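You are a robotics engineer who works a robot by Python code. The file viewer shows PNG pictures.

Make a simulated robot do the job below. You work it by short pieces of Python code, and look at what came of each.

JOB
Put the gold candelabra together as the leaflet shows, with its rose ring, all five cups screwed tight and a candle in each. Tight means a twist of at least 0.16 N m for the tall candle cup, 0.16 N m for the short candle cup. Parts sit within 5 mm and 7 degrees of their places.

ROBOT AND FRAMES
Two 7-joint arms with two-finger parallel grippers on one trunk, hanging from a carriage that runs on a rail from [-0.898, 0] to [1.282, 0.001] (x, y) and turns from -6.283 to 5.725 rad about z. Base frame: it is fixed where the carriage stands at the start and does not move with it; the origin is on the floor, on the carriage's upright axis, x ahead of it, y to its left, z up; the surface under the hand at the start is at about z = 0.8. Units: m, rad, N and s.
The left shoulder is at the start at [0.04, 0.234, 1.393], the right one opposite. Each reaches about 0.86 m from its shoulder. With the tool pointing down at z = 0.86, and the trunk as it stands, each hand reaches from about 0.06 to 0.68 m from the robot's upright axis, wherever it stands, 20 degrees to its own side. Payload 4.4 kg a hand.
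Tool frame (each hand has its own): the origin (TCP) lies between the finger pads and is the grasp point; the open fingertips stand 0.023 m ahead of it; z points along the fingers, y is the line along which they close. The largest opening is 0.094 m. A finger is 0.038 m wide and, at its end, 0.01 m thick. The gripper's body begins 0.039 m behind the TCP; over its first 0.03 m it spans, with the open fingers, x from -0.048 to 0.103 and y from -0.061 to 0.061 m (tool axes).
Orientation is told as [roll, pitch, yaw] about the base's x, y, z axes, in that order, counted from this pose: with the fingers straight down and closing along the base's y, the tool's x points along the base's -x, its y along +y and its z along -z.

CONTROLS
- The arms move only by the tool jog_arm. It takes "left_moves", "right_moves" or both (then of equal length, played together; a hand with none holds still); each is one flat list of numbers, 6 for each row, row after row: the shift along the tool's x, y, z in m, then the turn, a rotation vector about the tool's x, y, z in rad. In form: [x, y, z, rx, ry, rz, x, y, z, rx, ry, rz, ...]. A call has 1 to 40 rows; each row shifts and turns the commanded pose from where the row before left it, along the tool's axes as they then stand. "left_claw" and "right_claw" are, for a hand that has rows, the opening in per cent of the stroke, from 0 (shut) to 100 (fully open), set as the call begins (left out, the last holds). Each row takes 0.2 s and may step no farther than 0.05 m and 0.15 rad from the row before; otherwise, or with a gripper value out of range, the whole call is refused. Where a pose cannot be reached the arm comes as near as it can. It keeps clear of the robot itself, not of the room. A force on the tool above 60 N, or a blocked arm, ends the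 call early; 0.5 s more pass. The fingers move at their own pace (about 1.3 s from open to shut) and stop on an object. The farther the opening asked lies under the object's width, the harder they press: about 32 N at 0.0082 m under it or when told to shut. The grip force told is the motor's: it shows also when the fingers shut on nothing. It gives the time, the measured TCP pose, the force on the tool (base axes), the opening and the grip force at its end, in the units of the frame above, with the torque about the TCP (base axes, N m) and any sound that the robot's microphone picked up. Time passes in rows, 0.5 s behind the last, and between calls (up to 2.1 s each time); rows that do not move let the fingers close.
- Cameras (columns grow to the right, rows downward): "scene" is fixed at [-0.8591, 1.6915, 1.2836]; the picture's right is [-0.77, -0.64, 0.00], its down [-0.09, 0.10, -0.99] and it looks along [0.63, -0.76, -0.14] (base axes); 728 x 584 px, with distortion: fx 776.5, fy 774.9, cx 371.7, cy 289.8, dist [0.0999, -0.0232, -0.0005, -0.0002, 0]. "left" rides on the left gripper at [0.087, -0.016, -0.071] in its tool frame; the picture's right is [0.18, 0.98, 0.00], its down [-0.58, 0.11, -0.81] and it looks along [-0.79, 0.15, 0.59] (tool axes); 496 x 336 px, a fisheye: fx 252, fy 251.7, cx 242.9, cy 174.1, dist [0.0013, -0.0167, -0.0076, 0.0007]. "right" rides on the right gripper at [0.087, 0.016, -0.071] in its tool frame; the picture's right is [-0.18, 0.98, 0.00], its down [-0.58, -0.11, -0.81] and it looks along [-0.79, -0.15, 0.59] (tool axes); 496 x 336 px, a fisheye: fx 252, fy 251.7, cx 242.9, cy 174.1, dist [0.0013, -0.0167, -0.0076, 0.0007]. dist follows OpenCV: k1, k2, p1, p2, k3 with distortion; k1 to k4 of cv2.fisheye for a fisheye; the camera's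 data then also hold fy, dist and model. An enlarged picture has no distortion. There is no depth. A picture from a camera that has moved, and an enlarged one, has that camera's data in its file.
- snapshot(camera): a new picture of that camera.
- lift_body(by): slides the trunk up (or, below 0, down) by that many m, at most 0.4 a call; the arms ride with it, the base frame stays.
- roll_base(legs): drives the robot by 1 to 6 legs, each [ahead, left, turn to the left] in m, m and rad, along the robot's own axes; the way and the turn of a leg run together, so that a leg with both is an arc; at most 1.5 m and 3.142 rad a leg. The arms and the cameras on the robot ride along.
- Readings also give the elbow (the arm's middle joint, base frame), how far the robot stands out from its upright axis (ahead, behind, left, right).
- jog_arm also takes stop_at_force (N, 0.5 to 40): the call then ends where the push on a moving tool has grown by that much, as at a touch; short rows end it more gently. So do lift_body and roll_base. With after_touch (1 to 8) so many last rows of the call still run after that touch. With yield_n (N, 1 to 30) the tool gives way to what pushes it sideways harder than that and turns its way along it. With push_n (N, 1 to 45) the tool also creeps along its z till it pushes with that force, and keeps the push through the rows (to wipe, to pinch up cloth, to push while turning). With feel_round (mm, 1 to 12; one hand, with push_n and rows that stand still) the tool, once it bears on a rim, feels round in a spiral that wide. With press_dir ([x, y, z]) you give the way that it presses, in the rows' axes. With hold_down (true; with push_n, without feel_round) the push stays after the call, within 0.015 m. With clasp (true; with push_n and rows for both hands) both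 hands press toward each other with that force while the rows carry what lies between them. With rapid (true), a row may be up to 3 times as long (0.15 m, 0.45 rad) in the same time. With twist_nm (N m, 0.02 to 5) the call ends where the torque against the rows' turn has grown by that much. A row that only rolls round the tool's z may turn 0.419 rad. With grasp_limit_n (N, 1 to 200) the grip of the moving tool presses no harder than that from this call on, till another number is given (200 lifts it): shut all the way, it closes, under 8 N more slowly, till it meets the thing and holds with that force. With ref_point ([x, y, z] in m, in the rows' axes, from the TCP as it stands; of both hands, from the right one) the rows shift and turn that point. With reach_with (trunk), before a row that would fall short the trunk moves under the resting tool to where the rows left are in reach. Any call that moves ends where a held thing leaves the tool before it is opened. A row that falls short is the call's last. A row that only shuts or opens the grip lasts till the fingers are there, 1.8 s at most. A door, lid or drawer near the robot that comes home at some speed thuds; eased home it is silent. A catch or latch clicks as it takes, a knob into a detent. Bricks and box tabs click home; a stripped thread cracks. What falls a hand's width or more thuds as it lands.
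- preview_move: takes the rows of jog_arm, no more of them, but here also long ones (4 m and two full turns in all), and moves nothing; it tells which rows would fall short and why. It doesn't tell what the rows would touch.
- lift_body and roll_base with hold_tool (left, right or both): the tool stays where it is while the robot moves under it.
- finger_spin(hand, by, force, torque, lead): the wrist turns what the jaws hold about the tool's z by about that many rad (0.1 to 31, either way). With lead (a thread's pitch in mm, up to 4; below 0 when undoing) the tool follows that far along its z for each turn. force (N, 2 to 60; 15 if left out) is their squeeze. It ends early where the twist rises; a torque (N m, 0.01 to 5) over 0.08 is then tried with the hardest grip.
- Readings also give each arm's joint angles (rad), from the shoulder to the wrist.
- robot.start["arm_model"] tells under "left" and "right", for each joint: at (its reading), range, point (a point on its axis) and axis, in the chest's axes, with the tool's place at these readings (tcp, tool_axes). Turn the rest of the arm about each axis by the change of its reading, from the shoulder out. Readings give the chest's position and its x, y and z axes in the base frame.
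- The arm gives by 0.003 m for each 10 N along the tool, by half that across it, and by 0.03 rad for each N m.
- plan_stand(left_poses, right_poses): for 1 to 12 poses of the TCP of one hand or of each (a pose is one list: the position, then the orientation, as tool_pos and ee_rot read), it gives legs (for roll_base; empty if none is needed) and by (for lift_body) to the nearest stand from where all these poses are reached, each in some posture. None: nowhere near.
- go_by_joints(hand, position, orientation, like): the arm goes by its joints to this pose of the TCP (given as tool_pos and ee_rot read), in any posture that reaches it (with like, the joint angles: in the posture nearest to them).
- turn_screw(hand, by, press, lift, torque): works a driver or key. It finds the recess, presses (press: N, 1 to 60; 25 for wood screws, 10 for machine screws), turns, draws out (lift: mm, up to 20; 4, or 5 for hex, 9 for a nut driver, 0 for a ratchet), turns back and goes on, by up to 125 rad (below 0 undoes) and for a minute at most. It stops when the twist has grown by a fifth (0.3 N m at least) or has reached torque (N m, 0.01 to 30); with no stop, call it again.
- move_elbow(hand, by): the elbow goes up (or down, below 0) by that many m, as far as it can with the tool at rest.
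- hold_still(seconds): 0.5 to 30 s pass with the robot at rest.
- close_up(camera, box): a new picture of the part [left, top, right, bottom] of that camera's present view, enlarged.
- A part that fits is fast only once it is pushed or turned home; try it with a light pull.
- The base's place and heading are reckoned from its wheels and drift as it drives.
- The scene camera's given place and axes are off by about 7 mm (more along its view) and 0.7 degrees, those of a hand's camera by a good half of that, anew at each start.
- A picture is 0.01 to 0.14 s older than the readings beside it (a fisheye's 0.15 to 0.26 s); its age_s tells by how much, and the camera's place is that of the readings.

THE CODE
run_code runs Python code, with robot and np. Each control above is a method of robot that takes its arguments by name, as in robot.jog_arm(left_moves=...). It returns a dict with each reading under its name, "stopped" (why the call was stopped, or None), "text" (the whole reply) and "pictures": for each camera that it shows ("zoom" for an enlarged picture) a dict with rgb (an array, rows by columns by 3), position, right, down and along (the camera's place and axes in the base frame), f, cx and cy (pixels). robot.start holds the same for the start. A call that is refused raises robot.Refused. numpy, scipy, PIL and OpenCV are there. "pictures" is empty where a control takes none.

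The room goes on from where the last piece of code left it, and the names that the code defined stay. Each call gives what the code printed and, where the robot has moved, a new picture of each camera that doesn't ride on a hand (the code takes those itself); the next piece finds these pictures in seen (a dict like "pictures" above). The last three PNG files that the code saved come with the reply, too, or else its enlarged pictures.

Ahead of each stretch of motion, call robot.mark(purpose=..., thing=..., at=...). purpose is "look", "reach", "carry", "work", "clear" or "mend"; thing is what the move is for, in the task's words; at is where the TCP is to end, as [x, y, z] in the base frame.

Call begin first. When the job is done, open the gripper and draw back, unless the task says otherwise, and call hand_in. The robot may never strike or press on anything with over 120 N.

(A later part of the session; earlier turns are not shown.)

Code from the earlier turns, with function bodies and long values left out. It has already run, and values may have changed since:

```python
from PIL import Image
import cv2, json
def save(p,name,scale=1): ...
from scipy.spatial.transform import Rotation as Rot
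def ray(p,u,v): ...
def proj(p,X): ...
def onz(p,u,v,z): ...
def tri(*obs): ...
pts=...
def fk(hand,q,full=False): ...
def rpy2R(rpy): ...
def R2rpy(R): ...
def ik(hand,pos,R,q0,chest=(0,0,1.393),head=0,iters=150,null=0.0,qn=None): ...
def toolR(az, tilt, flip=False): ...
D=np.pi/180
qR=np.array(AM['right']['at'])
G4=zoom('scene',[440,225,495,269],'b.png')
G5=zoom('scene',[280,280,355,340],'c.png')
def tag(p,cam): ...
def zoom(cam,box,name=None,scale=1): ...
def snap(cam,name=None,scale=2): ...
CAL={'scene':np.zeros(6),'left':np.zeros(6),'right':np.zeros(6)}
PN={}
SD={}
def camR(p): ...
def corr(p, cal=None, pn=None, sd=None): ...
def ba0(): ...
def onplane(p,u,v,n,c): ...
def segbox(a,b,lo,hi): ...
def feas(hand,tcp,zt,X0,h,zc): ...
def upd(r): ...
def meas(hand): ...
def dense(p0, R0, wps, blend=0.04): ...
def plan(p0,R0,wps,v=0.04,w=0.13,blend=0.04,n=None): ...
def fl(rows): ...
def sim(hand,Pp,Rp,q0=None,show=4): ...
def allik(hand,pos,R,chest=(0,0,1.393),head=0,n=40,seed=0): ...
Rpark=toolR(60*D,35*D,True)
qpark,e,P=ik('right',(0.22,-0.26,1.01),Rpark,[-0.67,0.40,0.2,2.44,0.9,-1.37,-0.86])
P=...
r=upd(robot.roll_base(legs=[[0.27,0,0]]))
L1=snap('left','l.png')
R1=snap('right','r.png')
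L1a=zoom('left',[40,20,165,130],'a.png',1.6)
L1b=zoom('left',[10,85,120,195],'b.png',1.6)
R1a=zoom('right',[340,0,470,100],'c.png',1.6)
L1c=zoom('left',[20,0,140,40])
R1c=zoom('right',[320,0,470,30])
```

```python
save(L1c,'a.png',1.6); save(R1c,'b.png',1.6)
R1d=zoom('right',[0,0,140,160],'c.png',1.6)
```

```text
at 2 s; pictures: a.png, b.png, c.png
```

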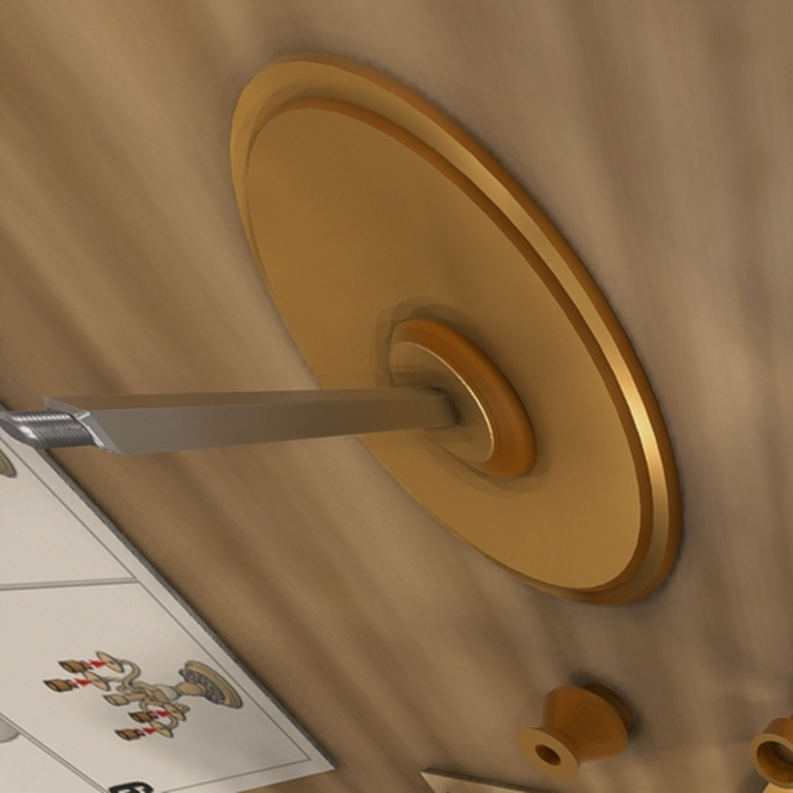

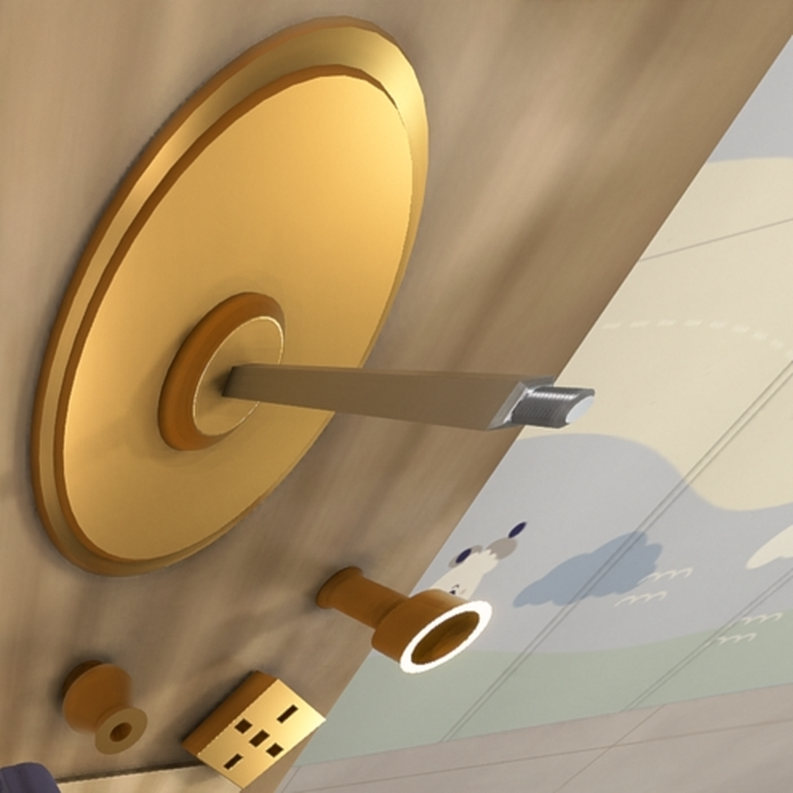

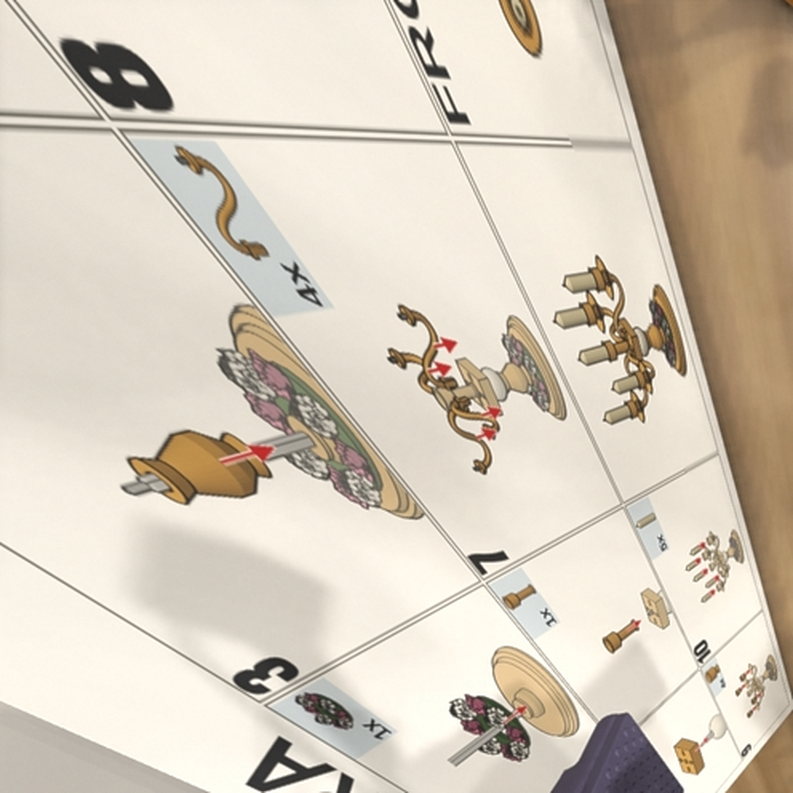

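```python
robot.mark(purpose='clear',thing='right arm, to make room for turning to the rose ring',at=[0.49,-0.26,1.01])
r=upd(robot.go_by_joints(hand='right',position=[0.49,-0.26,1.01],orientation=[float(a) for a in R2rpy(Rpark)],like=[float(a) for a in qpark])); print(r['text'])
R2=snap('right','r.png')
```

```text
time: 5.3
left_tool_pos: [0.7027, 0.126, 1.1094]
left_ee_rot: [0.002, -0.001, 0.001]
left_ft_force: [0.7, 0.0, 1.0]
left_torque: [-0.02, -0.01, 0.04]
left_gripper_width: 0.0941
left_gripper_force: 0.0
left_joint angles: [0.724, 0.489, -0.887, 2.033, 0.949, -2.009, 1.138]
left_elbow: [0.5519, 0.3911, 1.1472]
right_tool_pos: [0.4903, -0.2601, 1.0105]
right_ee_rot: [0.002, -0.607, 1.045]
right_ft_force: [0.5, 0.8, -0.1]
right_torque: [0.0, -0.03, -0.01]
right_gripper_width: 0.0942
right_gripper_force: 0.1
right_joint angles: [-0.67, 0.4, 0.202, 2.443, 0.906, -1.372, -0.86]
right_elbow: [0.1236, -0.3849, 1.1038]
trunk travel left (down, up): [-0.53, 0.24]
robot x, y, heading: [0.2678, 0.0001, -0.002]
stands out: [0.482, 0.216, 0.468, 0.457]
chest position: [0.2715, 0.0007, 1.3928]
chest axes: [[1.0, 0.0019, 0.0001], [-0.0019, 1.0, 0.0], [-0.0001, 0.0, 1.0]]
at 5 s; pictures: scene, r.png
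```

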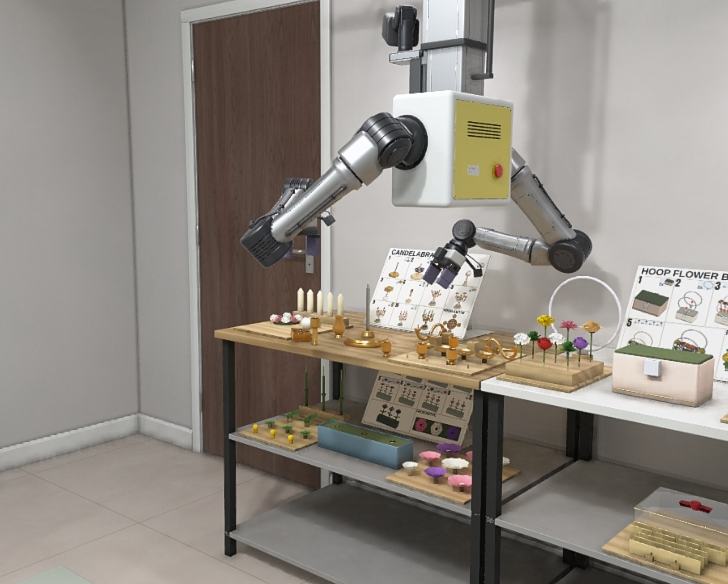

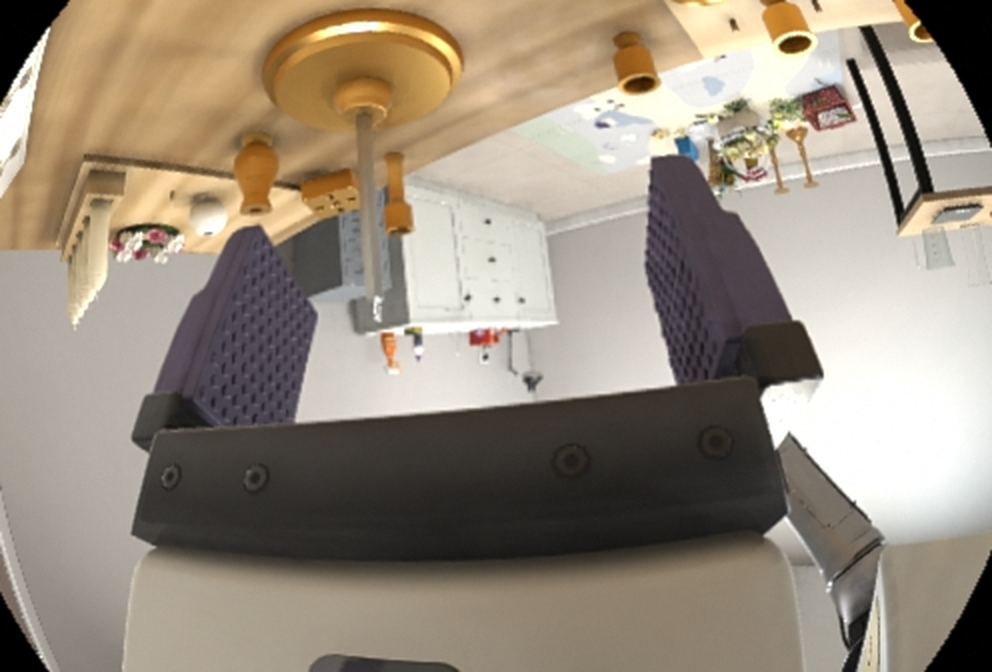

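```python
R2a=zoom('right',[110,60,230,180],'a.png',1.6)
R2b=zoom('right',[25,70,145,180],'b.png',1.6)
R2c=zoom('right',[300,0,496,60],'c.png',1.6)
R2d=zoom('right',[120,0,240,80])
```

```text
at 5 s; pictures: a.png, b.png, c.png
```

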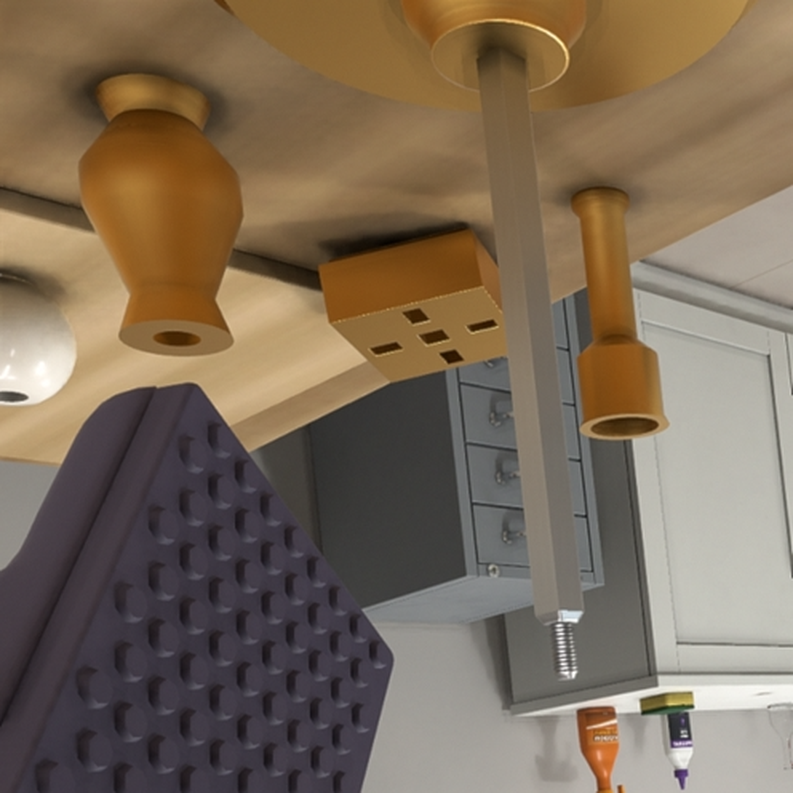

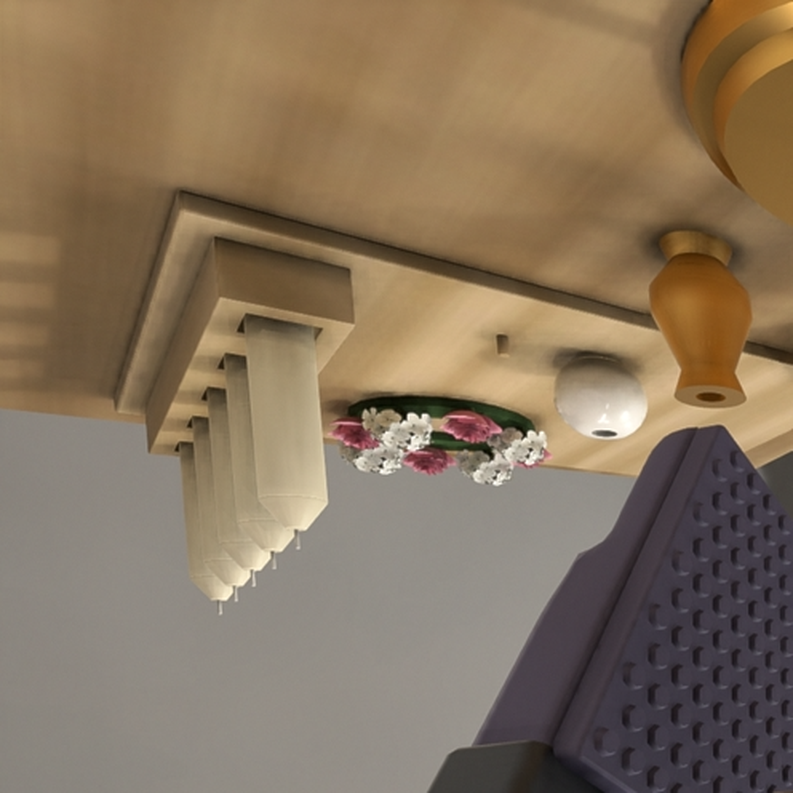

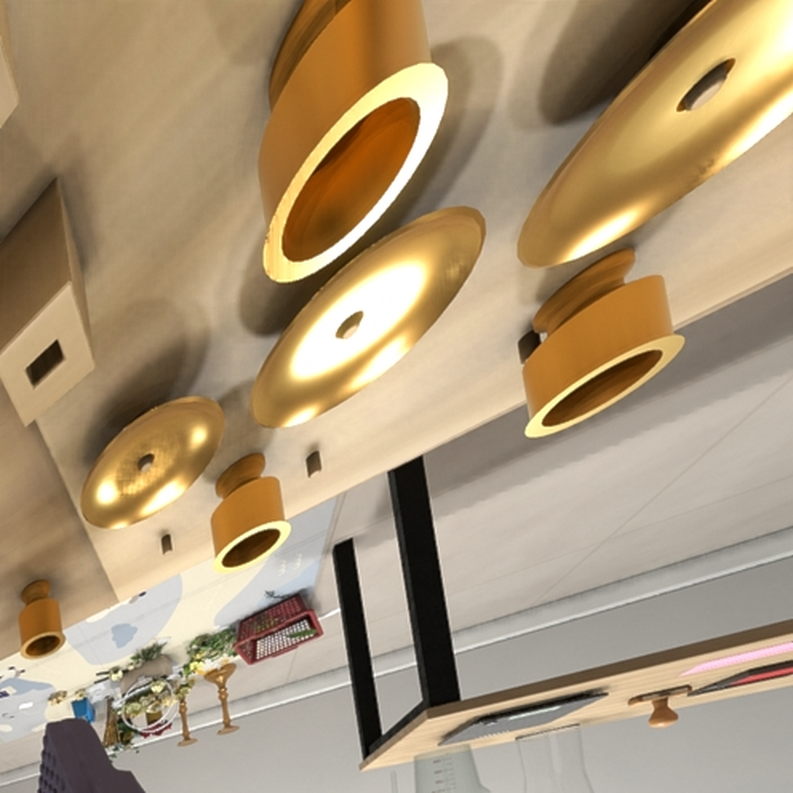

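```python
def O(p,u,v,s=1.6): return (p,(u+.5)/s-.5,(v+.5)/s-.5)
def add(k,*o): pts.setdefault(k,[]).extend(o)
del pts['ftip']
add('vase',O(L1a,273,428),O(L1b,411,117),O(R1a,135,715),O(R2a,176,338),O(R2b,710,397),(G5,569,345))
add('tall',O(L1a,647,437),O(R1a,454,622),O(R2a,624,425),(G5,338,370))
add('hubc',O(L1a,670,544),O(R1a,270,722),O(R2a,434,337),(G5,205,493))
add('s1',O(L1a,632,515),O(R1a,255,710),O(R2a,415,316),(G5,264,494))
add('s2',O(L1a,691,517),O(R1a,298,699),O(R2a,482,326),(G5,214,510))
add('s3',O(L1a,705,571),O(R1a,286,734),O(R2a,452,357),(G5,148,490))
add('s4',O(L1a,651,570),O(R1a,245,745),O(R2a,386,349),(G5,198,476))
add('ball',O(L1a,458,670),O(L1b,608,377),O(R2b,604,434),(G5,269,361))
for i,(a,b,c) in enumerate(zip([(124,399),(218,484),(294,552),(356,608),(407,655)],[(298,548),(274,568),(254,586),(237,601),(220,613)],[(585,110),(485,96),(388,84),(293,71),(200,59)])):
    add('w%d'%i,O(L1b,*a),O(R2b,*b),(G5,*c))
add('rk1',O(L1b,199,210),O(R2b,217,297),(G5,667,368)); add('rk2',O(L1b,304,232),O(R2b,354,323))
add('rod',O(R1a,585,401),O(R2a,567,676)); add('leafLB',O(L1b,46,140))
add('cup0',O(R2c,42,644)); add('cup1',O(R2c,252,546)); add('dish2',O(R2c,349,326)); add('blk1',O(R2c,45,363))
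PX={}; KNOWN=[(G4,(500,488),[0.4192,-0.3721,1.0541],8),(G4,(368,480),[0.4572,-0.3721,1.0541],8)]
ZPRI={}
def ba(verbose=True,show=None):
    names=[k for k in pts if len({o[0]['pose'] for o in pts[k]})>1 or k in ZPRI]
    obs=[(i,o) for i,k in enumerate(names) for o in pts[k]]
    poses=sorted({o[0]['pose'] for _,o in obs if o[0]['cam']!='scene'},key=str); stands=sorted({o[0]['stand'] for _,o in obs if o[0]['stand']>0})
    pics={}
    for j,(i,o) in enumerate(obs): pics.setdefault(id(o[0]),[o[0],[],[],[]]); e=pics[id(o[0])]; e[1].append(i); e[2].append(o[1:3]); e[3].append(j)
    X0=np.array([PX[k] if k in PX else (onz(corr(pts[k][0][0]),*pts[k][0][1:3],ZPRI[k][0]) if k in ZPRI else tri(*[(corr(o[0]),o[1],o[2]) for o in pts[k]])[0]) for k in names])
    a=18; b=a+6*len(poses); c=b+3*len(stands); ci={'scene':0,'left':6,'right':12}; pi={k:a+6*i for i,k in enumerate(poses)}; si={k:b+3*i for i,k in enumerate(stands)}
    x0=np.r_[CAL['scene'],CAL['left'],CAL['right'],np.ravel([PN.get(k,np.zeros(6)) for k in poses]),np.ravel([SD.get(k,np.zeros(3)) for k in stands]),X0.ravel()]
    sig=np.r_[[.004,.004,.008,.007,.007,.007],([.003]*3+[.005]*3)*2,([.0005]*3+[.001]*3)*len(poses),[.006,.003,.015]*len(stands)]
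    zi=[(names.index(k),)+tuple(v) for k,v in ZPRI.items() if k in names]
    def res(x):
        X=x[c:].reshape(-1,3); r=np.zeros((len(obs),2))
        for p,ii,uv,jj in pics.values():
            q=corr(p,x[ci[p['cam']]:][:6],x[pi[p['pose']]:][:6] if p['pose'] in pi else np.zeros(6),x[si[p['stand']]:][:3] if p['stand'] in si else np.zeros(3))
            r[jj]=(np.atleast_2d(proj(q,X[ii]))-np.array(uv))/(1.5 if p['cam']=='scene' else 0.7)
        k=[(proj(corr(p,x[:6]),np.array(Xk))-uv)/s for p,uv,Xk,s in KNOWN]
        return np.r_[r.ravel(),np.ravel(k),x[:c]/sig,[(X[i,2]-z0)/s for i,z0,s in zi]]
    x=x0.copy()
    for it in range(8):
        r=res(x); J=np.zeros((len(r),len(x)))
        for j in range(c):
            d=x.copy(); d[j]+=1e-6; J[:,j]=(res(d)-r)/1e-6
        own=np.r_[np.repeat([i for i,_ in obs],2),-np.ones(2*len(KNOWN)+c,int),[i for i,_,_ in zi]].astype(int); m=np.where(own>=0)[0]
        for k in range(3):
            d=x.copy(); d[c+k::3]+=1e-6; J[m,c+3*own[m]+k]=((res(d)-r)/1e-6)[m]
        w=np.ones(len(r)); w[:2*len(obs)]=1/np.sqrt(1+(r[:2*len(obs)]/2.5)**2)
        H=(J*w[:,None]).T@(J*w[:,None]); dx=-np.linalg.solve(H,(J*w[:,None]).T@(r*w)); x+=dx
        if np.abs(dx).max()<2e-5: break
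    r=res(x); sd=np.sqrt(np.diag(np.linalg.inv(H)))
    for k,i in ci.items(): CAL[k]=x[i:i+6].copy()
    for k,i in pi.items(): PN[k]=x[i:i+6].copy()
    for k,i in si.items(): SD[k]=x[i:i+3].copy()
    for k,Xk in zip(names,x[c:].reshape(-1,3)): PX[k]=Xk.copy()
    if verbose:
        for k,i in ci.items(): print(k,np.round(x[i:i+6]*1000,1),'+-',np.round(sd[i:i+6]*1000,1))
        print('stands',{k:np.round(SD[k]*1000,1) for k in stands},'pose noise rms',np.round(np.sqrt((x[a:b].reshape(-1,6)**2).mean(0))*1000,2))
        rr=np.linalg.norm(r[:2*len(obs)].reshape(-1,2),axis=1); print('rms',np.sqrt((rr**2).mean()).round(2),'bad',[(names[i],o[0]['cam'],round(o[1]),round(e,1)) for (i,o),e in zip(obs,rr) if e>3.5][:20])
        for j,k in enumerate(names):
            if (show is None and not k.startswith('_')) or (show and k in show): print(k,PX[k],np.round(sd[c+3*j:c+3*j+3]*1000,1))
ba()
```

```text
scene [-0.2 -2.8 -3.7  2.8  1.7 -7.5] +- [3.4 3.2 6.3 1.3 1.5 2.1]
left [-2.3 -3.4 -0.5  2.   4.7 -2.2] +- [1.6 1.4 1.3 2.6 2.2 2.2]
right [ 5.7  2.6  3.4 -1.4  2.3  7.8] +- [1.  1.3 0.8 2.2 2.4 1.4]
stands {1: array([-1.7,  0.2,  1.7])} pose noise rms [0.28 0.07 0.24 0.34 0.66 0.24]
rms 0.96 bad [('cup2', 'scene', 587, np.float64(4.7)), ('rod', 'left', 273, np.float64(3.6))]
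studA [ 0.5703 -0.2688  0.8533] [1.2 1.3 1.2]
studB [ 0.4743 -0.2017  0.8539] [1.  1.2 1.2]
blk1 [ 0.4476 -0.1913  0.8425] [1.  1.2 1.2]
blk2 [ 0.4494 -0.257   0.8424] [1.  1.2 1.2]
cup0 [ 0.5045 -0.0277  0.8411] [1.1 1.5 1.3]
cup1 [ 0.3887 -0.0403  0.8508] [1.  1.4 1.2]
cup2 [ 0.3745 -0.1812  0.8502] [0.9 1.2 1.2]
dish2 [ 0.3614 -0.1095  0.8278] [0.9 1.3 1.2]
rod [ 0.6671 -0.1358  0.9871] [1.3 1.4 1.2]
leafRB [ 0.4649 -0.3717  0.8036] [1.1 1.3 1.6]
leafLB [ 0.8858 -0.3752  0.8024] [2.3 2.4 1.9]
leafRT [ 0.4617 -0.5161  1.0652] [2.8 5.2 1.8]
trayc [0.4579 0.0249 0.808 ] [1.2 1.7 1.4]
vase [ 0.8021 -0.1532  0.8695] [1.6 1.6 1.3]
tall [ 0.7721 -0.0097  0.8821] [1.6 1.7 1.4]
hubc [ 0.8513 -0.0296  0.8299] [1.8 1.8 1.5]
s1 [ 0.8398 -0.0451  0.8287] [1.8 1.8 1.5]
s2 [ 0.8364 -0.0183  0.8279] [1.8 1.8 1.5]
s3 [ 0.8622 -0.0144  0.8318] [1.8 1.8 1.5]
s4 [ 0.8662 -0.041   0.8323] [1.8 1.8 1.5]
ball [ 0.9377 -0.1482  0.8487] [2.  1.8 1.6]
w0 [ 0.9089 -0.2798  0.9264] [1.9 1.7 1.4]
w1 [ 0.959  -0.2817  0.9263] [2.1 1.8 1.5]
w2 [ 1.0089 -0.2834  0.9263] [2.3 1.9 1.5]
w3 [ 1.0586 -0.2851  0.9263] [2.4 2.  1.6]
w4 [ 1.109  -0.2875  0.926 ] [2.6 2.1 1.7]
rk1 [ 0.887  -0.2992  0.8328] [2.  1.7 1.5]
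rk2 [ 0.8887 -0.2597  0.8329] [2.  1.7 1.5]
at 5 s; pictures: none, as the robot has not moved
```

```python
robot.mark(purpose='reach',thing='rose ring',at=[0.88,-0.18,1.11])
r=upd(robot.roll_base(legs=[[0.20,0,0],[0,0,-40*D]])); print(r['text'])
STAND=2
L3=snap('left','l.png'); R3=snap('right','r.png')
```

```text
time: 8.9
left_tool_pos: [0.8797, -0.1774, 1.1089]
left_ee_rot: [0.001, 0.001, -0.69]
left_ft_force: [-0.2, 0.2, 0.3]
left_torque: [0.01, 0.01, 0.0]
left_gripper_width: 0.0941
left_gripper_force: 0.0
left_joint angles: [0.724, 0.489, -0.887, 2.033, 0.949, -2.011, 1.14]
left_elbow: [0.9323, 0.1189, 1.1518]
right_tool_pos: [0.4695, -0.3404, 1.0096]
right_ee_rot: [0.004, -0.606, 0.352]
right_ft_force: [0.6, 0.8, -0.5]
right_torque: [0.0, -0.03, 0.02]
right_gripper_width: 0.0942
right_gripper_force: 0.1
right_joint angles: [-0.67, 0.4, 0.204, 2.442, 0.908, -1.37, -0.86]
right_elbow: [0.1076, -0.2015, 1.1067]
trunk travel left (down, up): [-0.53, 0.24]
robot x, y, heading: [0.4663, -0.0016, -0.691]
stands out: [0.482, 0.216, 0.468, 0.457]
chest position: [0.467, -0.0002, 1.3945]
chest axes: [[0.7708, -0.637, 0.0], [0.637, 0.7708, 0.0001], [-0.0001, -0.0001, 1.0]]
at 9 s; pictures: scene, l.png, r.png
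```

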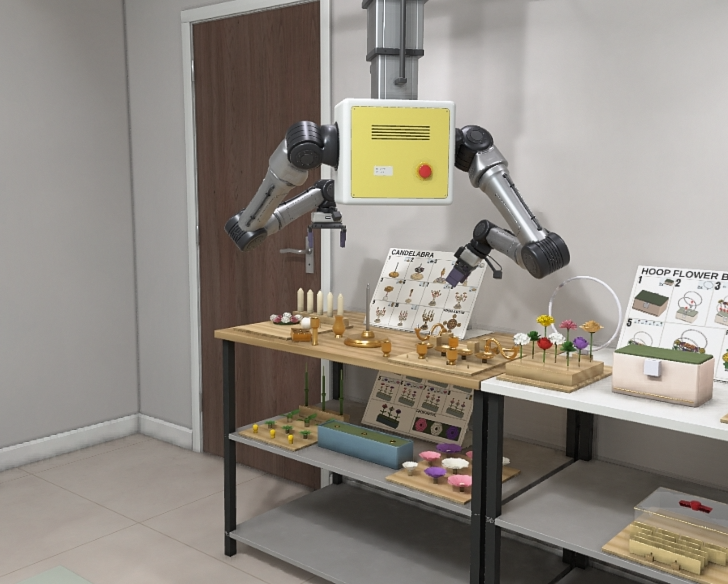

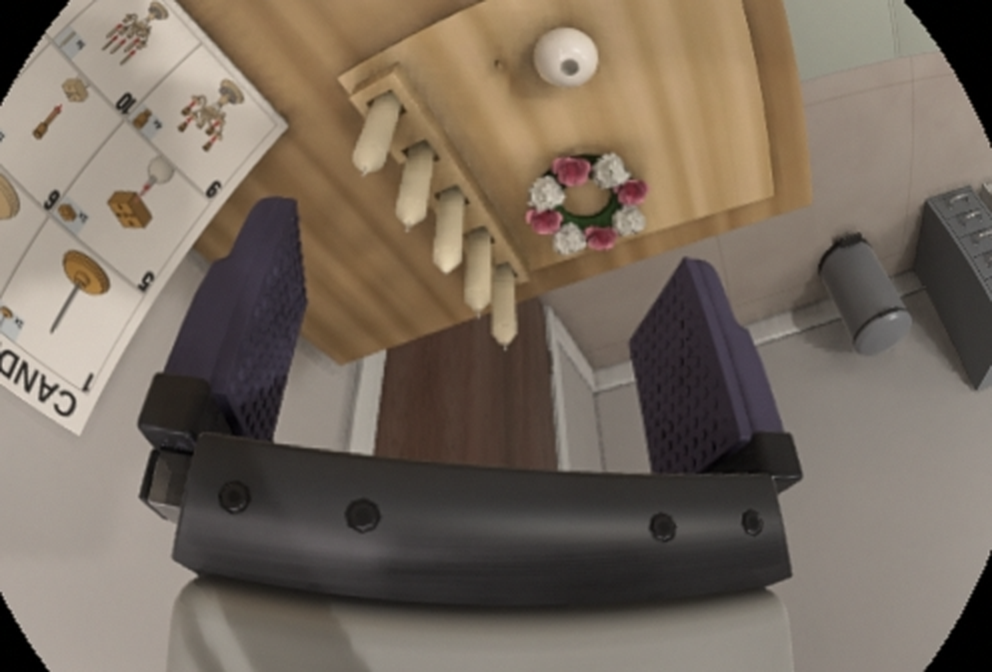

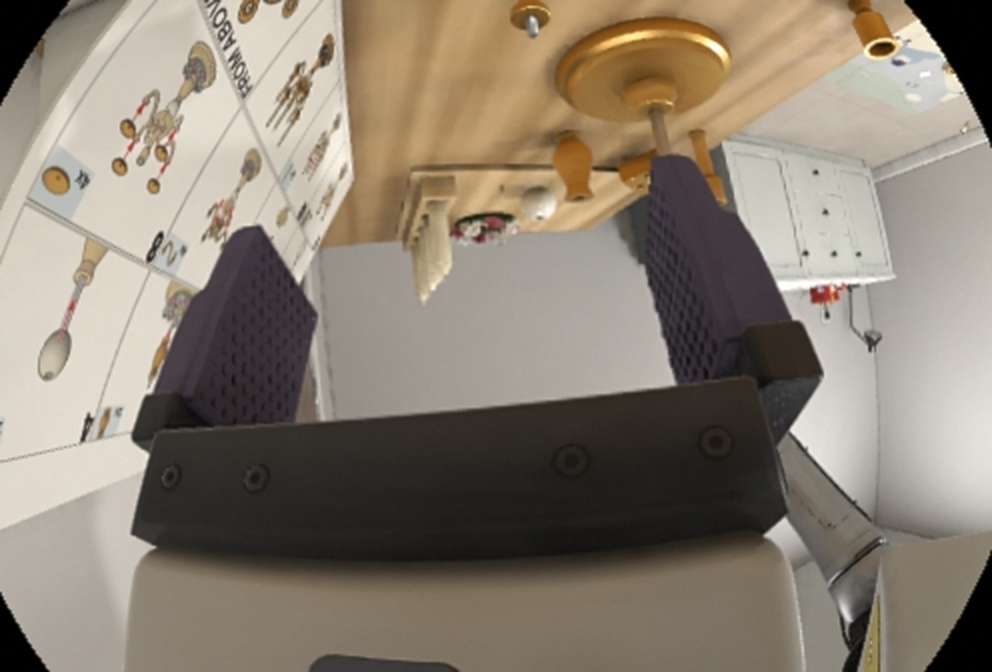

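```python
L3a=zoom('left',[255,62,335,138],'a.png',1.6)
L3b=zoom('left',[160,10,320,180],'b.png',1.6)
L3c=zoom('left',[200,0,420,40],'c.png',1.6)
R3a=zoom('right',[195,55,325,160]); R3b=zoom('right',[250,0,380,70])
```

```text
at 9 s; pictures: a.png, b.png, c.png
```

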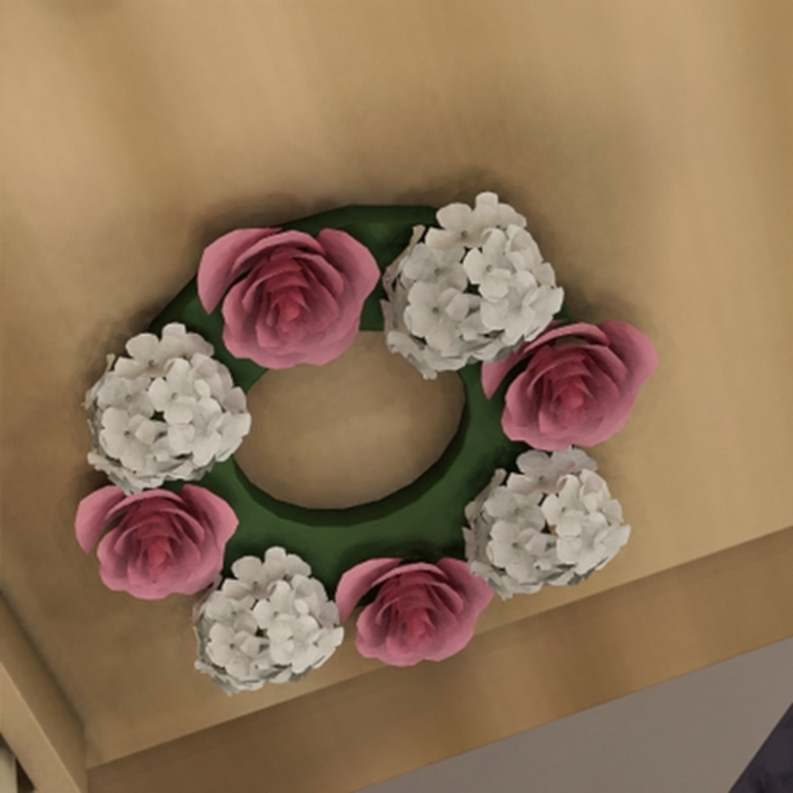

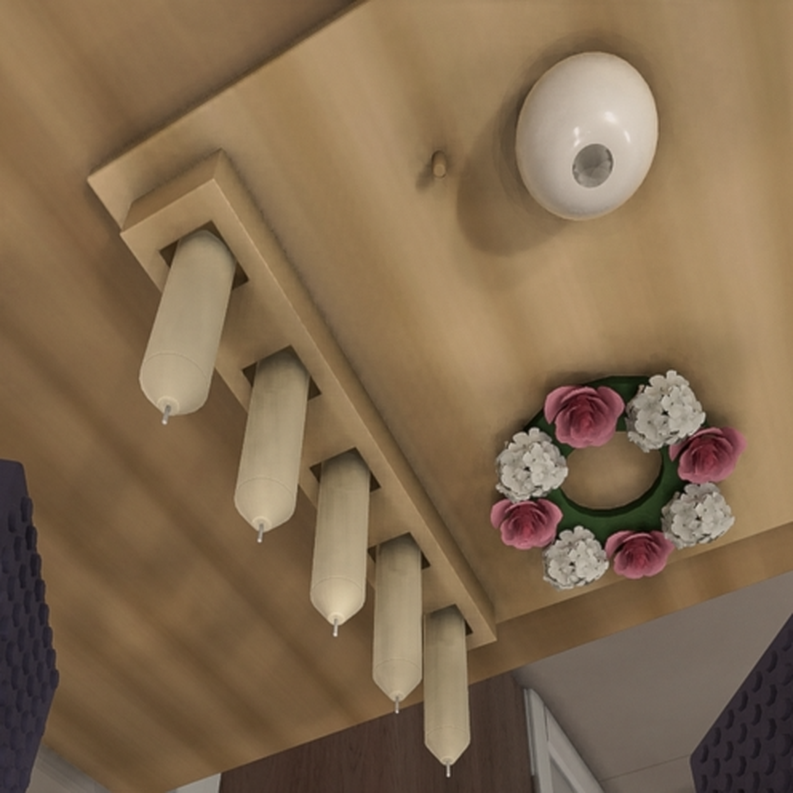

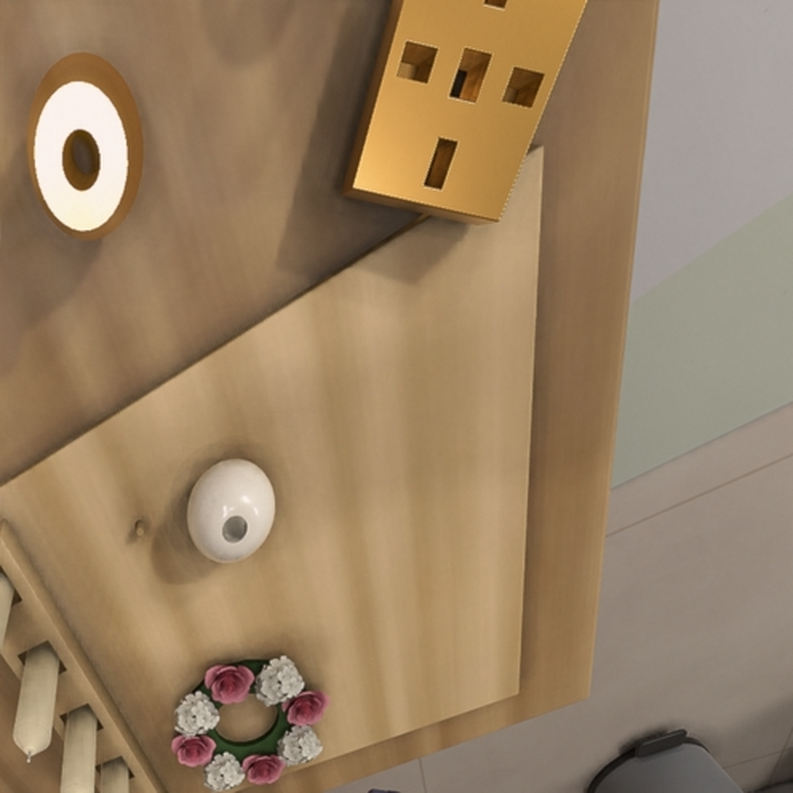

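```python
for i,a in enumerate([(164,423),(259,541),(335,635),(397,711),(448,776)]): add('w%d'%i,O(L3b,*a))
add('rk1',O(L3b,121,235)); add('rk2',O(L3b,215,178)); add('ball',O(L3b,592,165),O(L3c,235,528))
add('vase',O(L3c,81,160)); add('hubc',O(L3c,469,74)); add('s1',O(L3c,417,63)); add('s3',O(L3c,523,88)); add('s4',O(L3c,442,163))
add('trayA',O(L3b,87,179),O(L1b,192,147))
ba()
def ortho(p,c,half,z,res=0.0002,grid=0.01,name=None,marks=()):
    # view from above: x to the right, y up
    q=corr(p); n=int(2*half/res); xs=c[0]-half+(np.arange(n)+.5)*res; ys=c[1]+half-(np.arange(n)+.5)*res
    X,Y=np.meshgrid(xs,ys); P=np.stack([X.ravel(),Y.ravel(),np.full(X.size,z)],1)
    uv=proj(q,P).astype(np.float32).reshape(n,n,2)
    im=cv2.remap(p['rgb'],uv[...,0],uv[...,1],cv2.INTER_CUBIC)
    if grid:
        im=im.copy()
        for g in np.arange(np.ceil(xs[0]/grid),xs[-1]/grid):
            u=int(round((g*grid-xs[0])/res)); cv2.line(im,(u,0),(u,8),(0,255,255),1); cv2.putText(im,'%d'%round(g*grid*1000),(u-14,20),0,0.35,(0,255,255),1)
            for g2 in np.arange(np.ceil(ys[-1]/grid),ys[0]/grid):
                v=int(round((ys[0]-g2*grid)/res)); cv2.circle(im,(u,v),1,(0,255,255),-1)
        for g in np.arange(np.ceil(ys[-1]/grid),ys[0]/grid):
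            v=int(round((ys[0]-g*grid)/res)); cv2.putText(im,'%d'%round(g*grid*1000),(2,v+4),0,0.35,(0,255,255),1)
    for m in marks:
        cv2.circle(im,(int(round((m[0]-xs[0])/res*16)),int(round((ys[0]-m[1])/res*16))),int(m[2]/res*16),(255,0,0),1,cv2.LINE_AA,4)
    if name: Image.fromarray(im).save(name)
    return im
ortho(L3a,(1.06,-0.175),0.075,0.816,name='a.png'); ortho(L3a,(1.06,-0.175),0.075,0.83,name='b.png')
ZS=zoom('scene',[262,300,312,340],'c.png')
```

```text
scene [-0.1 -3.1 -3.7  2.8  1.6 -6.2] +- [3.4 3.1 6.3 1.2 1.5 1.9]
left [-2.2 -3.8 -0.6 -0.   4.3 -2.8] +- [1.6 1.3 1.2 2.3 1.9 1.7]
right [ 5.9  2.6  3.2 -2.6  2.   7.8] +- [1.  1.3 0.8 2.1 2.2 1.3]
stands {1: array([-1.3, -0. ,  1.3]), 2: array([-0. ,  1.1, -2.9])} pose noise rms [0.24 0.05 0.24 0.36 0.59 0.19]
rms 0.96 bad [('cup2', 'scene', 587, np.float64(4.6)), ('rod', 'left', 273, np.float64(3.9))]
studA [ 0.5706 -0.2687  0.8535] [1.1 1.3 1.2]
studB [ 0.4746 -0.2016  0.8541] [0.9 1.2 1.2]
blk1 [ 0.4478 -0.1913  0.8426] [0.9 1.2 1.1]
blk2 [ 0.4497 -0.257   0.8425] [0.9 1.2 1.2]
cup0 [ 0.5048 -0.0276  0.8414] [1.1 1.5 1.2]
cup1 [ 0.389  -0.0402  0.851 ] [1.  1.4 1.1]
cup2 [ 0.3748 -0.181   0.8503] [0.9 1.2 1.1]
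dish2 [ 0.3617 -0.1094  0.828 ] [0.9 1.3 1.1]
rod [ 0.6676 -0.136   0.9876] [1.3 1.4 1.2]
leafRB [ 0.4653 -0.3718  0.8036] [1.1 1.3 1.6]
leafLB [ 0.8868 -0.3758  0.8027] [2.2 2.3 1.9]
leafRT [ 0.4624 -0.5173  1.0651] [2.7 5.1 1.8]
trayc [0.4582 0.025  0.8083] [1.2 1.6 1.4]
vase [ 0.8027 -0.1535  0.8699] [1.6 1.5 1.3]
tall [ 0.7727 -0.01    0.8826] [1.5 1.7 1.3]
hubc [ 0.8517 -0.03    0.8306] [1.7 1.8 1.4]
s1 [ 0.8406 -0.0453  0.8293] [1.7 1.7 1.4]
s2 [ 0.837  -0.0185  0.8285] [1.7 1.8 1.4]
s3 [ 0.863  -0.0148  0.8323] [1.7 1.8 1.4]
s4 [ 0.8669 -0.0411  0.8329] [1.7 1.7 1.4]
ball [ 0.9383 -0.1485  0.8493] [1.9 1.7 1.4]
w0 [ 0.9099 -0.2805  0.9268] [1.8 1.6 1.3]
w1 [ 0.9599 -0.2824  0.9268] [2.  1.7 1.4]
w2 [ 1.0097 -0.2841  0.9268] [2.1 1.8 1.4]
w3 [ 1.0593 -0.2857  0.9269] [2.3 1.8 1.5]
w4 [ 1.1099 -0.2882  0.9266] [2.5 1.9 1.5]
rk1 [ 0.8878 -0.2995  0.8331] [1.8 1.6 1.4]
rk2 [ 0.8892 -0.2599  0.833 ] [1.8 1.6 1.4]
trayA [ 0.8742 -0.3085  0.8079] [1.9 1.8 1.8]
at 9 s; pictures: a.png, b.png, c.png
```

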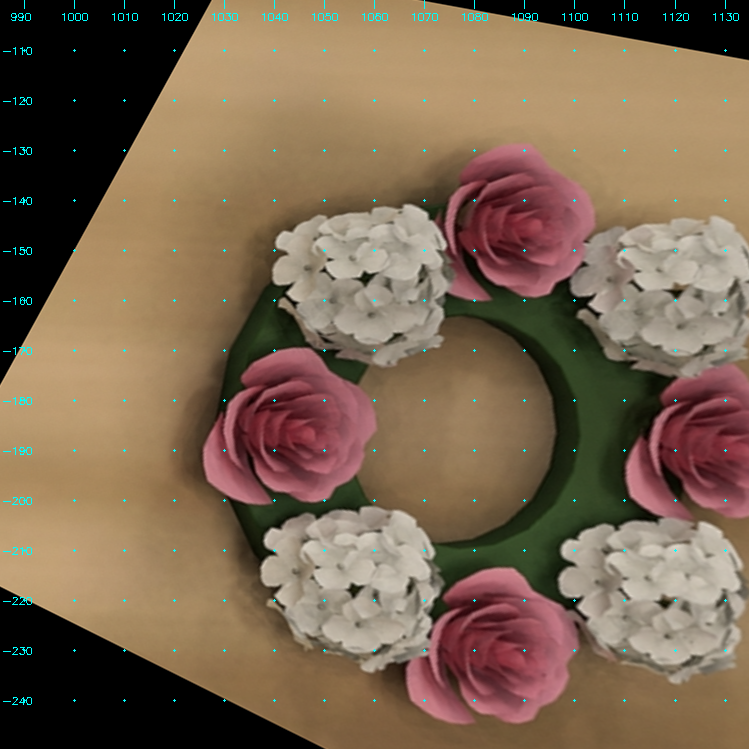

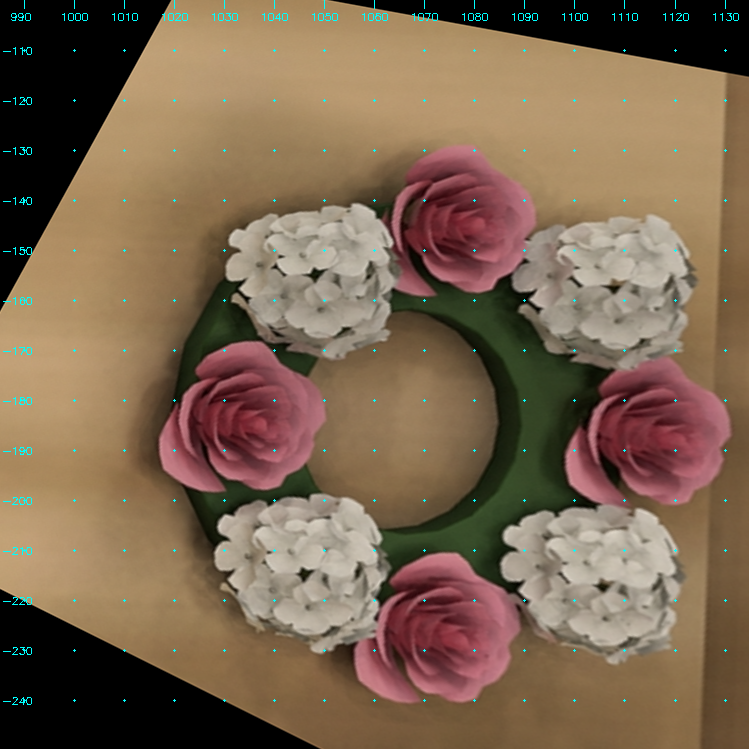

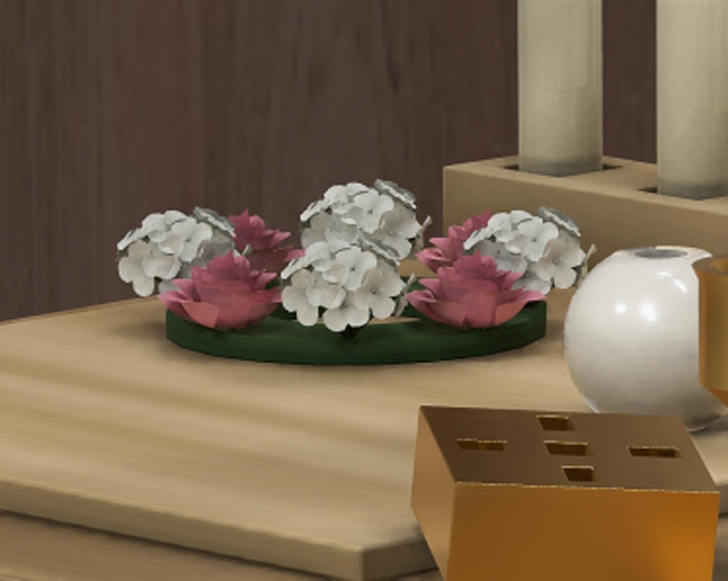

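```python
def side(p,c,half,zr,res=0.0002,name=None,grid=0.01):
    # upright view on the vertical plane through c that faces the camera
    q=corr(p); d=np.array(c[:2])-q['position'][:2]; d/=np.linalg.norm(d); e=np.array([d[1],-d[0]])
    s=np.arange(-half,half,res)+res/2; zz=np.arange(zr[1],zr[0],-res)-res/2
    S_,Z_=np.meshgrid(s,zz); P=np.stack([c[0]+S_.ravel()*e[0],c[1]+S_.ravel()*e[1],Z_.ravel()],1)
    uv=proj(q,P).astype(np.float32).reshape(len(zz),len(s),2)
    im=cv2.remap(p['rgb'],uv[...,0],uv[...,1],cv2.INTER_CUBIC).copy()
    if grid:
        for g in np.arange(np.ceil(s[0]/grid),s[-1]/grid):
            u=int(round((g*grid-s[0])/res)); cv2.putText(im,'%d'%round(g*grid*1000),(u-8,12),0,0.35,(0,255,255),1)
            for g2 in np.arange(np.ceil(zz[-1]/grid),zz[0]/grid):
                v=int(round((zz[0]-g2*grid)/res)); cv2.circle(im,(u,v),1,(0,255,255),-1)
        for g in np.arange(np.ceil(zz[-1]/grid),zz[0]/grid):
            v=int(round((zz[0]-g*grid)/res)); cv2.putText(im,'%d'%round(g*grid*1000),(2,v+4),0,0.35,(0,255,255),1)
    if name: Image.fromarray(im).save(name)
    return im
ZB=zoom('scene',[335,278,395,360])
side(ZB,PX['rod'],0.085,(0.78,1.0),res=0.00025,name='a.png')
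ortho(R1a,PX['rod'],0.02,0.973,res=0.00005,grid=0.005,name='b.png')
ortho(R2a,PX['rod'],0.03,0.838,res=0.0001,grid=0.005,name='c.png')
```

```text
at 9 s; pictures: a.png, b.png, c.png
```

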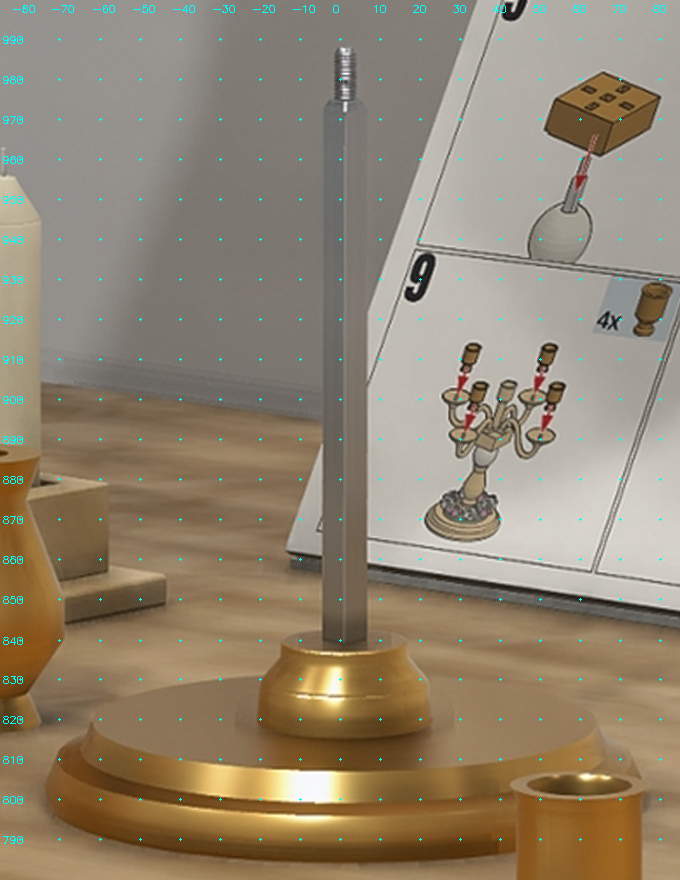

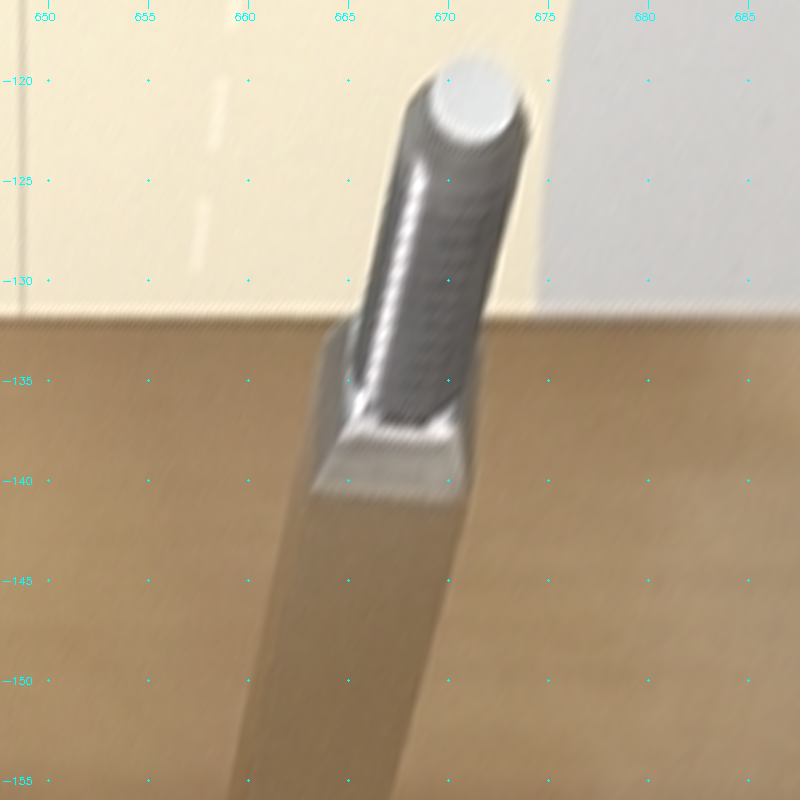

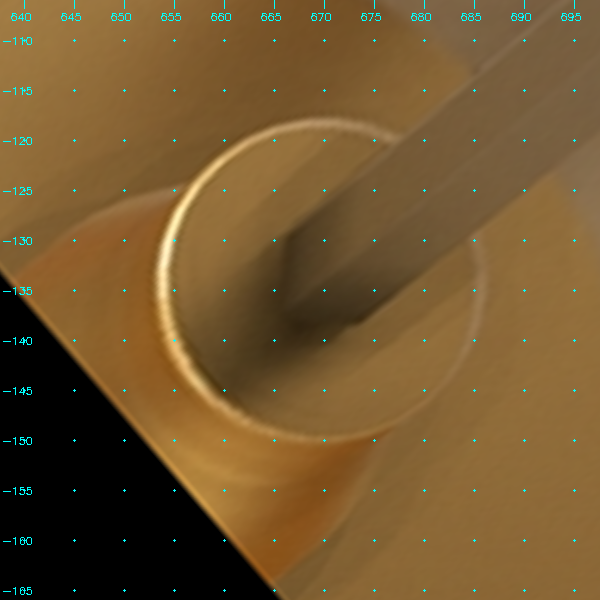

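```python
UP=np.array([0,0,1.])
def w2r(X,R=None):
    sd=SD.get(STAND,np.zeros(3)); Rz=Rot.from_euler('z',sd[2]).as_matrix(); c=np.array([0.6,-0.1,0])
    p=Rz.T@(np.array(X,float)-c-np.r_[sd[:2],0])+c
    return p if R is None else (p,Rz.T@R)
def r2w(p,R=None):
    sd=SD.get(STAND,np.zeros(3)); Rz=Rot.from_euler('z',sd[2]).as_matrix(); c=np.array([0.6,-0.1,0])
    X=Rz@(np.array(p,float)-c)+c+np.r_[sd[:2],0]
    return X if R is None else (X,Rz@R)
def pose(hand='left'): return r2w(*meas(hand))
def hz(az): return np.array([np.cos(az),np.sin(az),0.])
def vert(azx): return toolR(azx,0.)     # fingers down, camera side toward azx
def rot(axis,a): return Rot.from_rotvec(np.array(axis,float)*a).as_matrix()
def brief(r,hand='left'):
    p,R=pose(hand)
    print('t',r['time'],'stop:',r['stopped'],'| p',p,'rpy',np.round(R2rpy(R)/D,1),'F',r[hand+'_ft_force'],'T',r[hand+'_torque'],'w',r[hand+'_gripper_width'],r[hand+'_gripper_force'],'\n   q',r[hand+'_joint angles'],'elbow',r[hand+'_elbow'],'chest z',r['chest position'][2])
    ex={k:v for k,v in r.items() if k not in robot.start}
    if ex: print('   ',ex)
def check(wps,hand='left',show=5,**kw):
    p,R=pose(hand); rows,Pp,Rp=plan(p,R,wps,**kw); sim(hand,Pp,Rp,show=show)
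    print(len(rows),robot.preview_move(**{hand+'_moves':fl(rows[:40])})['text'])
def go(wps,hand='left',claw=None,v=0.04,w=0.13,blend=0.04,mark=None,tail=0,force=False,**kw):
    p,R=pose(hand); rows,Pp,Rp=plan(p,R,wps,v=v,w=w,blend=blend)
    if tail: rows=np.vstack([rows,np.zeros((tail,6))])
    assert len(rows)<=40,len(rows)
    pv=robot.preview_move(**{hand+'_moves':fl(rows)})['text']
    if 'every row is in reach' not in pv and not force: raise Exception(pv)
    if mark: robot.mark(purpose=mark[0],thing=mark[1],at=[float(a) for a in w2r(Pp[-1])])
    a={hand+'_moves':fl(rows)}; a.update(kw)
    if claw is not None: a[hand+'_claw']=float(np.clip(claw/0.094*100,0,100))
    r=upd(robot.jog_arm(**a)); brief(r,hand)
    p2,R2_=pose(hand); print('   off aim mm',np.round((p2-Pp[-1])*1000,1),'mrad',np.round(Rot.from_matrix(R2_@Rp[-1].T).as_rotvec()*1000,1))
    return r
def grip(width,hand='left',n=1,**kw):
    r=upd(robot.jog_arm(**{hand+'_moves':[0.]*6*n,hand+'_claw':float(np.clip(width/0.094*100,0,100))},**kw)); brief(r,hand); return r
RC=np.array([1.078,-0.1865,0]); azg=118*D
Rring=rot(np.cross(UP,hz(azg)),10*D)@vert(azg+90*D); print(Rring)
Pring=RC+0.041*hz(azg)+UP*0.839
check([(Pring+[0,0,0.075],Rring),(Pring,Rring)])
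```

```text
[[-0.8829 -0.4623  0.0815]
 [-0.4695  0.8695 -0.1533]
 [ 0.     -0.1736 -0.9848]]
0 [ 0.8795 -0.1772  1.1089] [ 0.72  0.49 -0.89  2.03  0.95 -2.01  1.13] 0.0 elbow [0.931 0.122 1.151]
5 [ 0.9512 -0.1664  1.031 ] [ 0.58  0.55 -0.79  1.83  0.8  -1.76  1.31] 0.0 elbow [0.913 0.164 1.129]
10 [ 1.0402 -0.1531  0.9333] [ 0.48  0.5  -0.64  1.46  0.66 -1.45  1.55] 0.0 elbow [0.889 0.165 1.107]
14 [ 1.0588 -0.1503  0.839 ] [ 0.48  0.39 -0.64  1.11  0.6  -1.18  1.52] 0.0 elbow [0.87  0.134 1.093]
14 every row is in reach
at 9 s; pictures: scene
```

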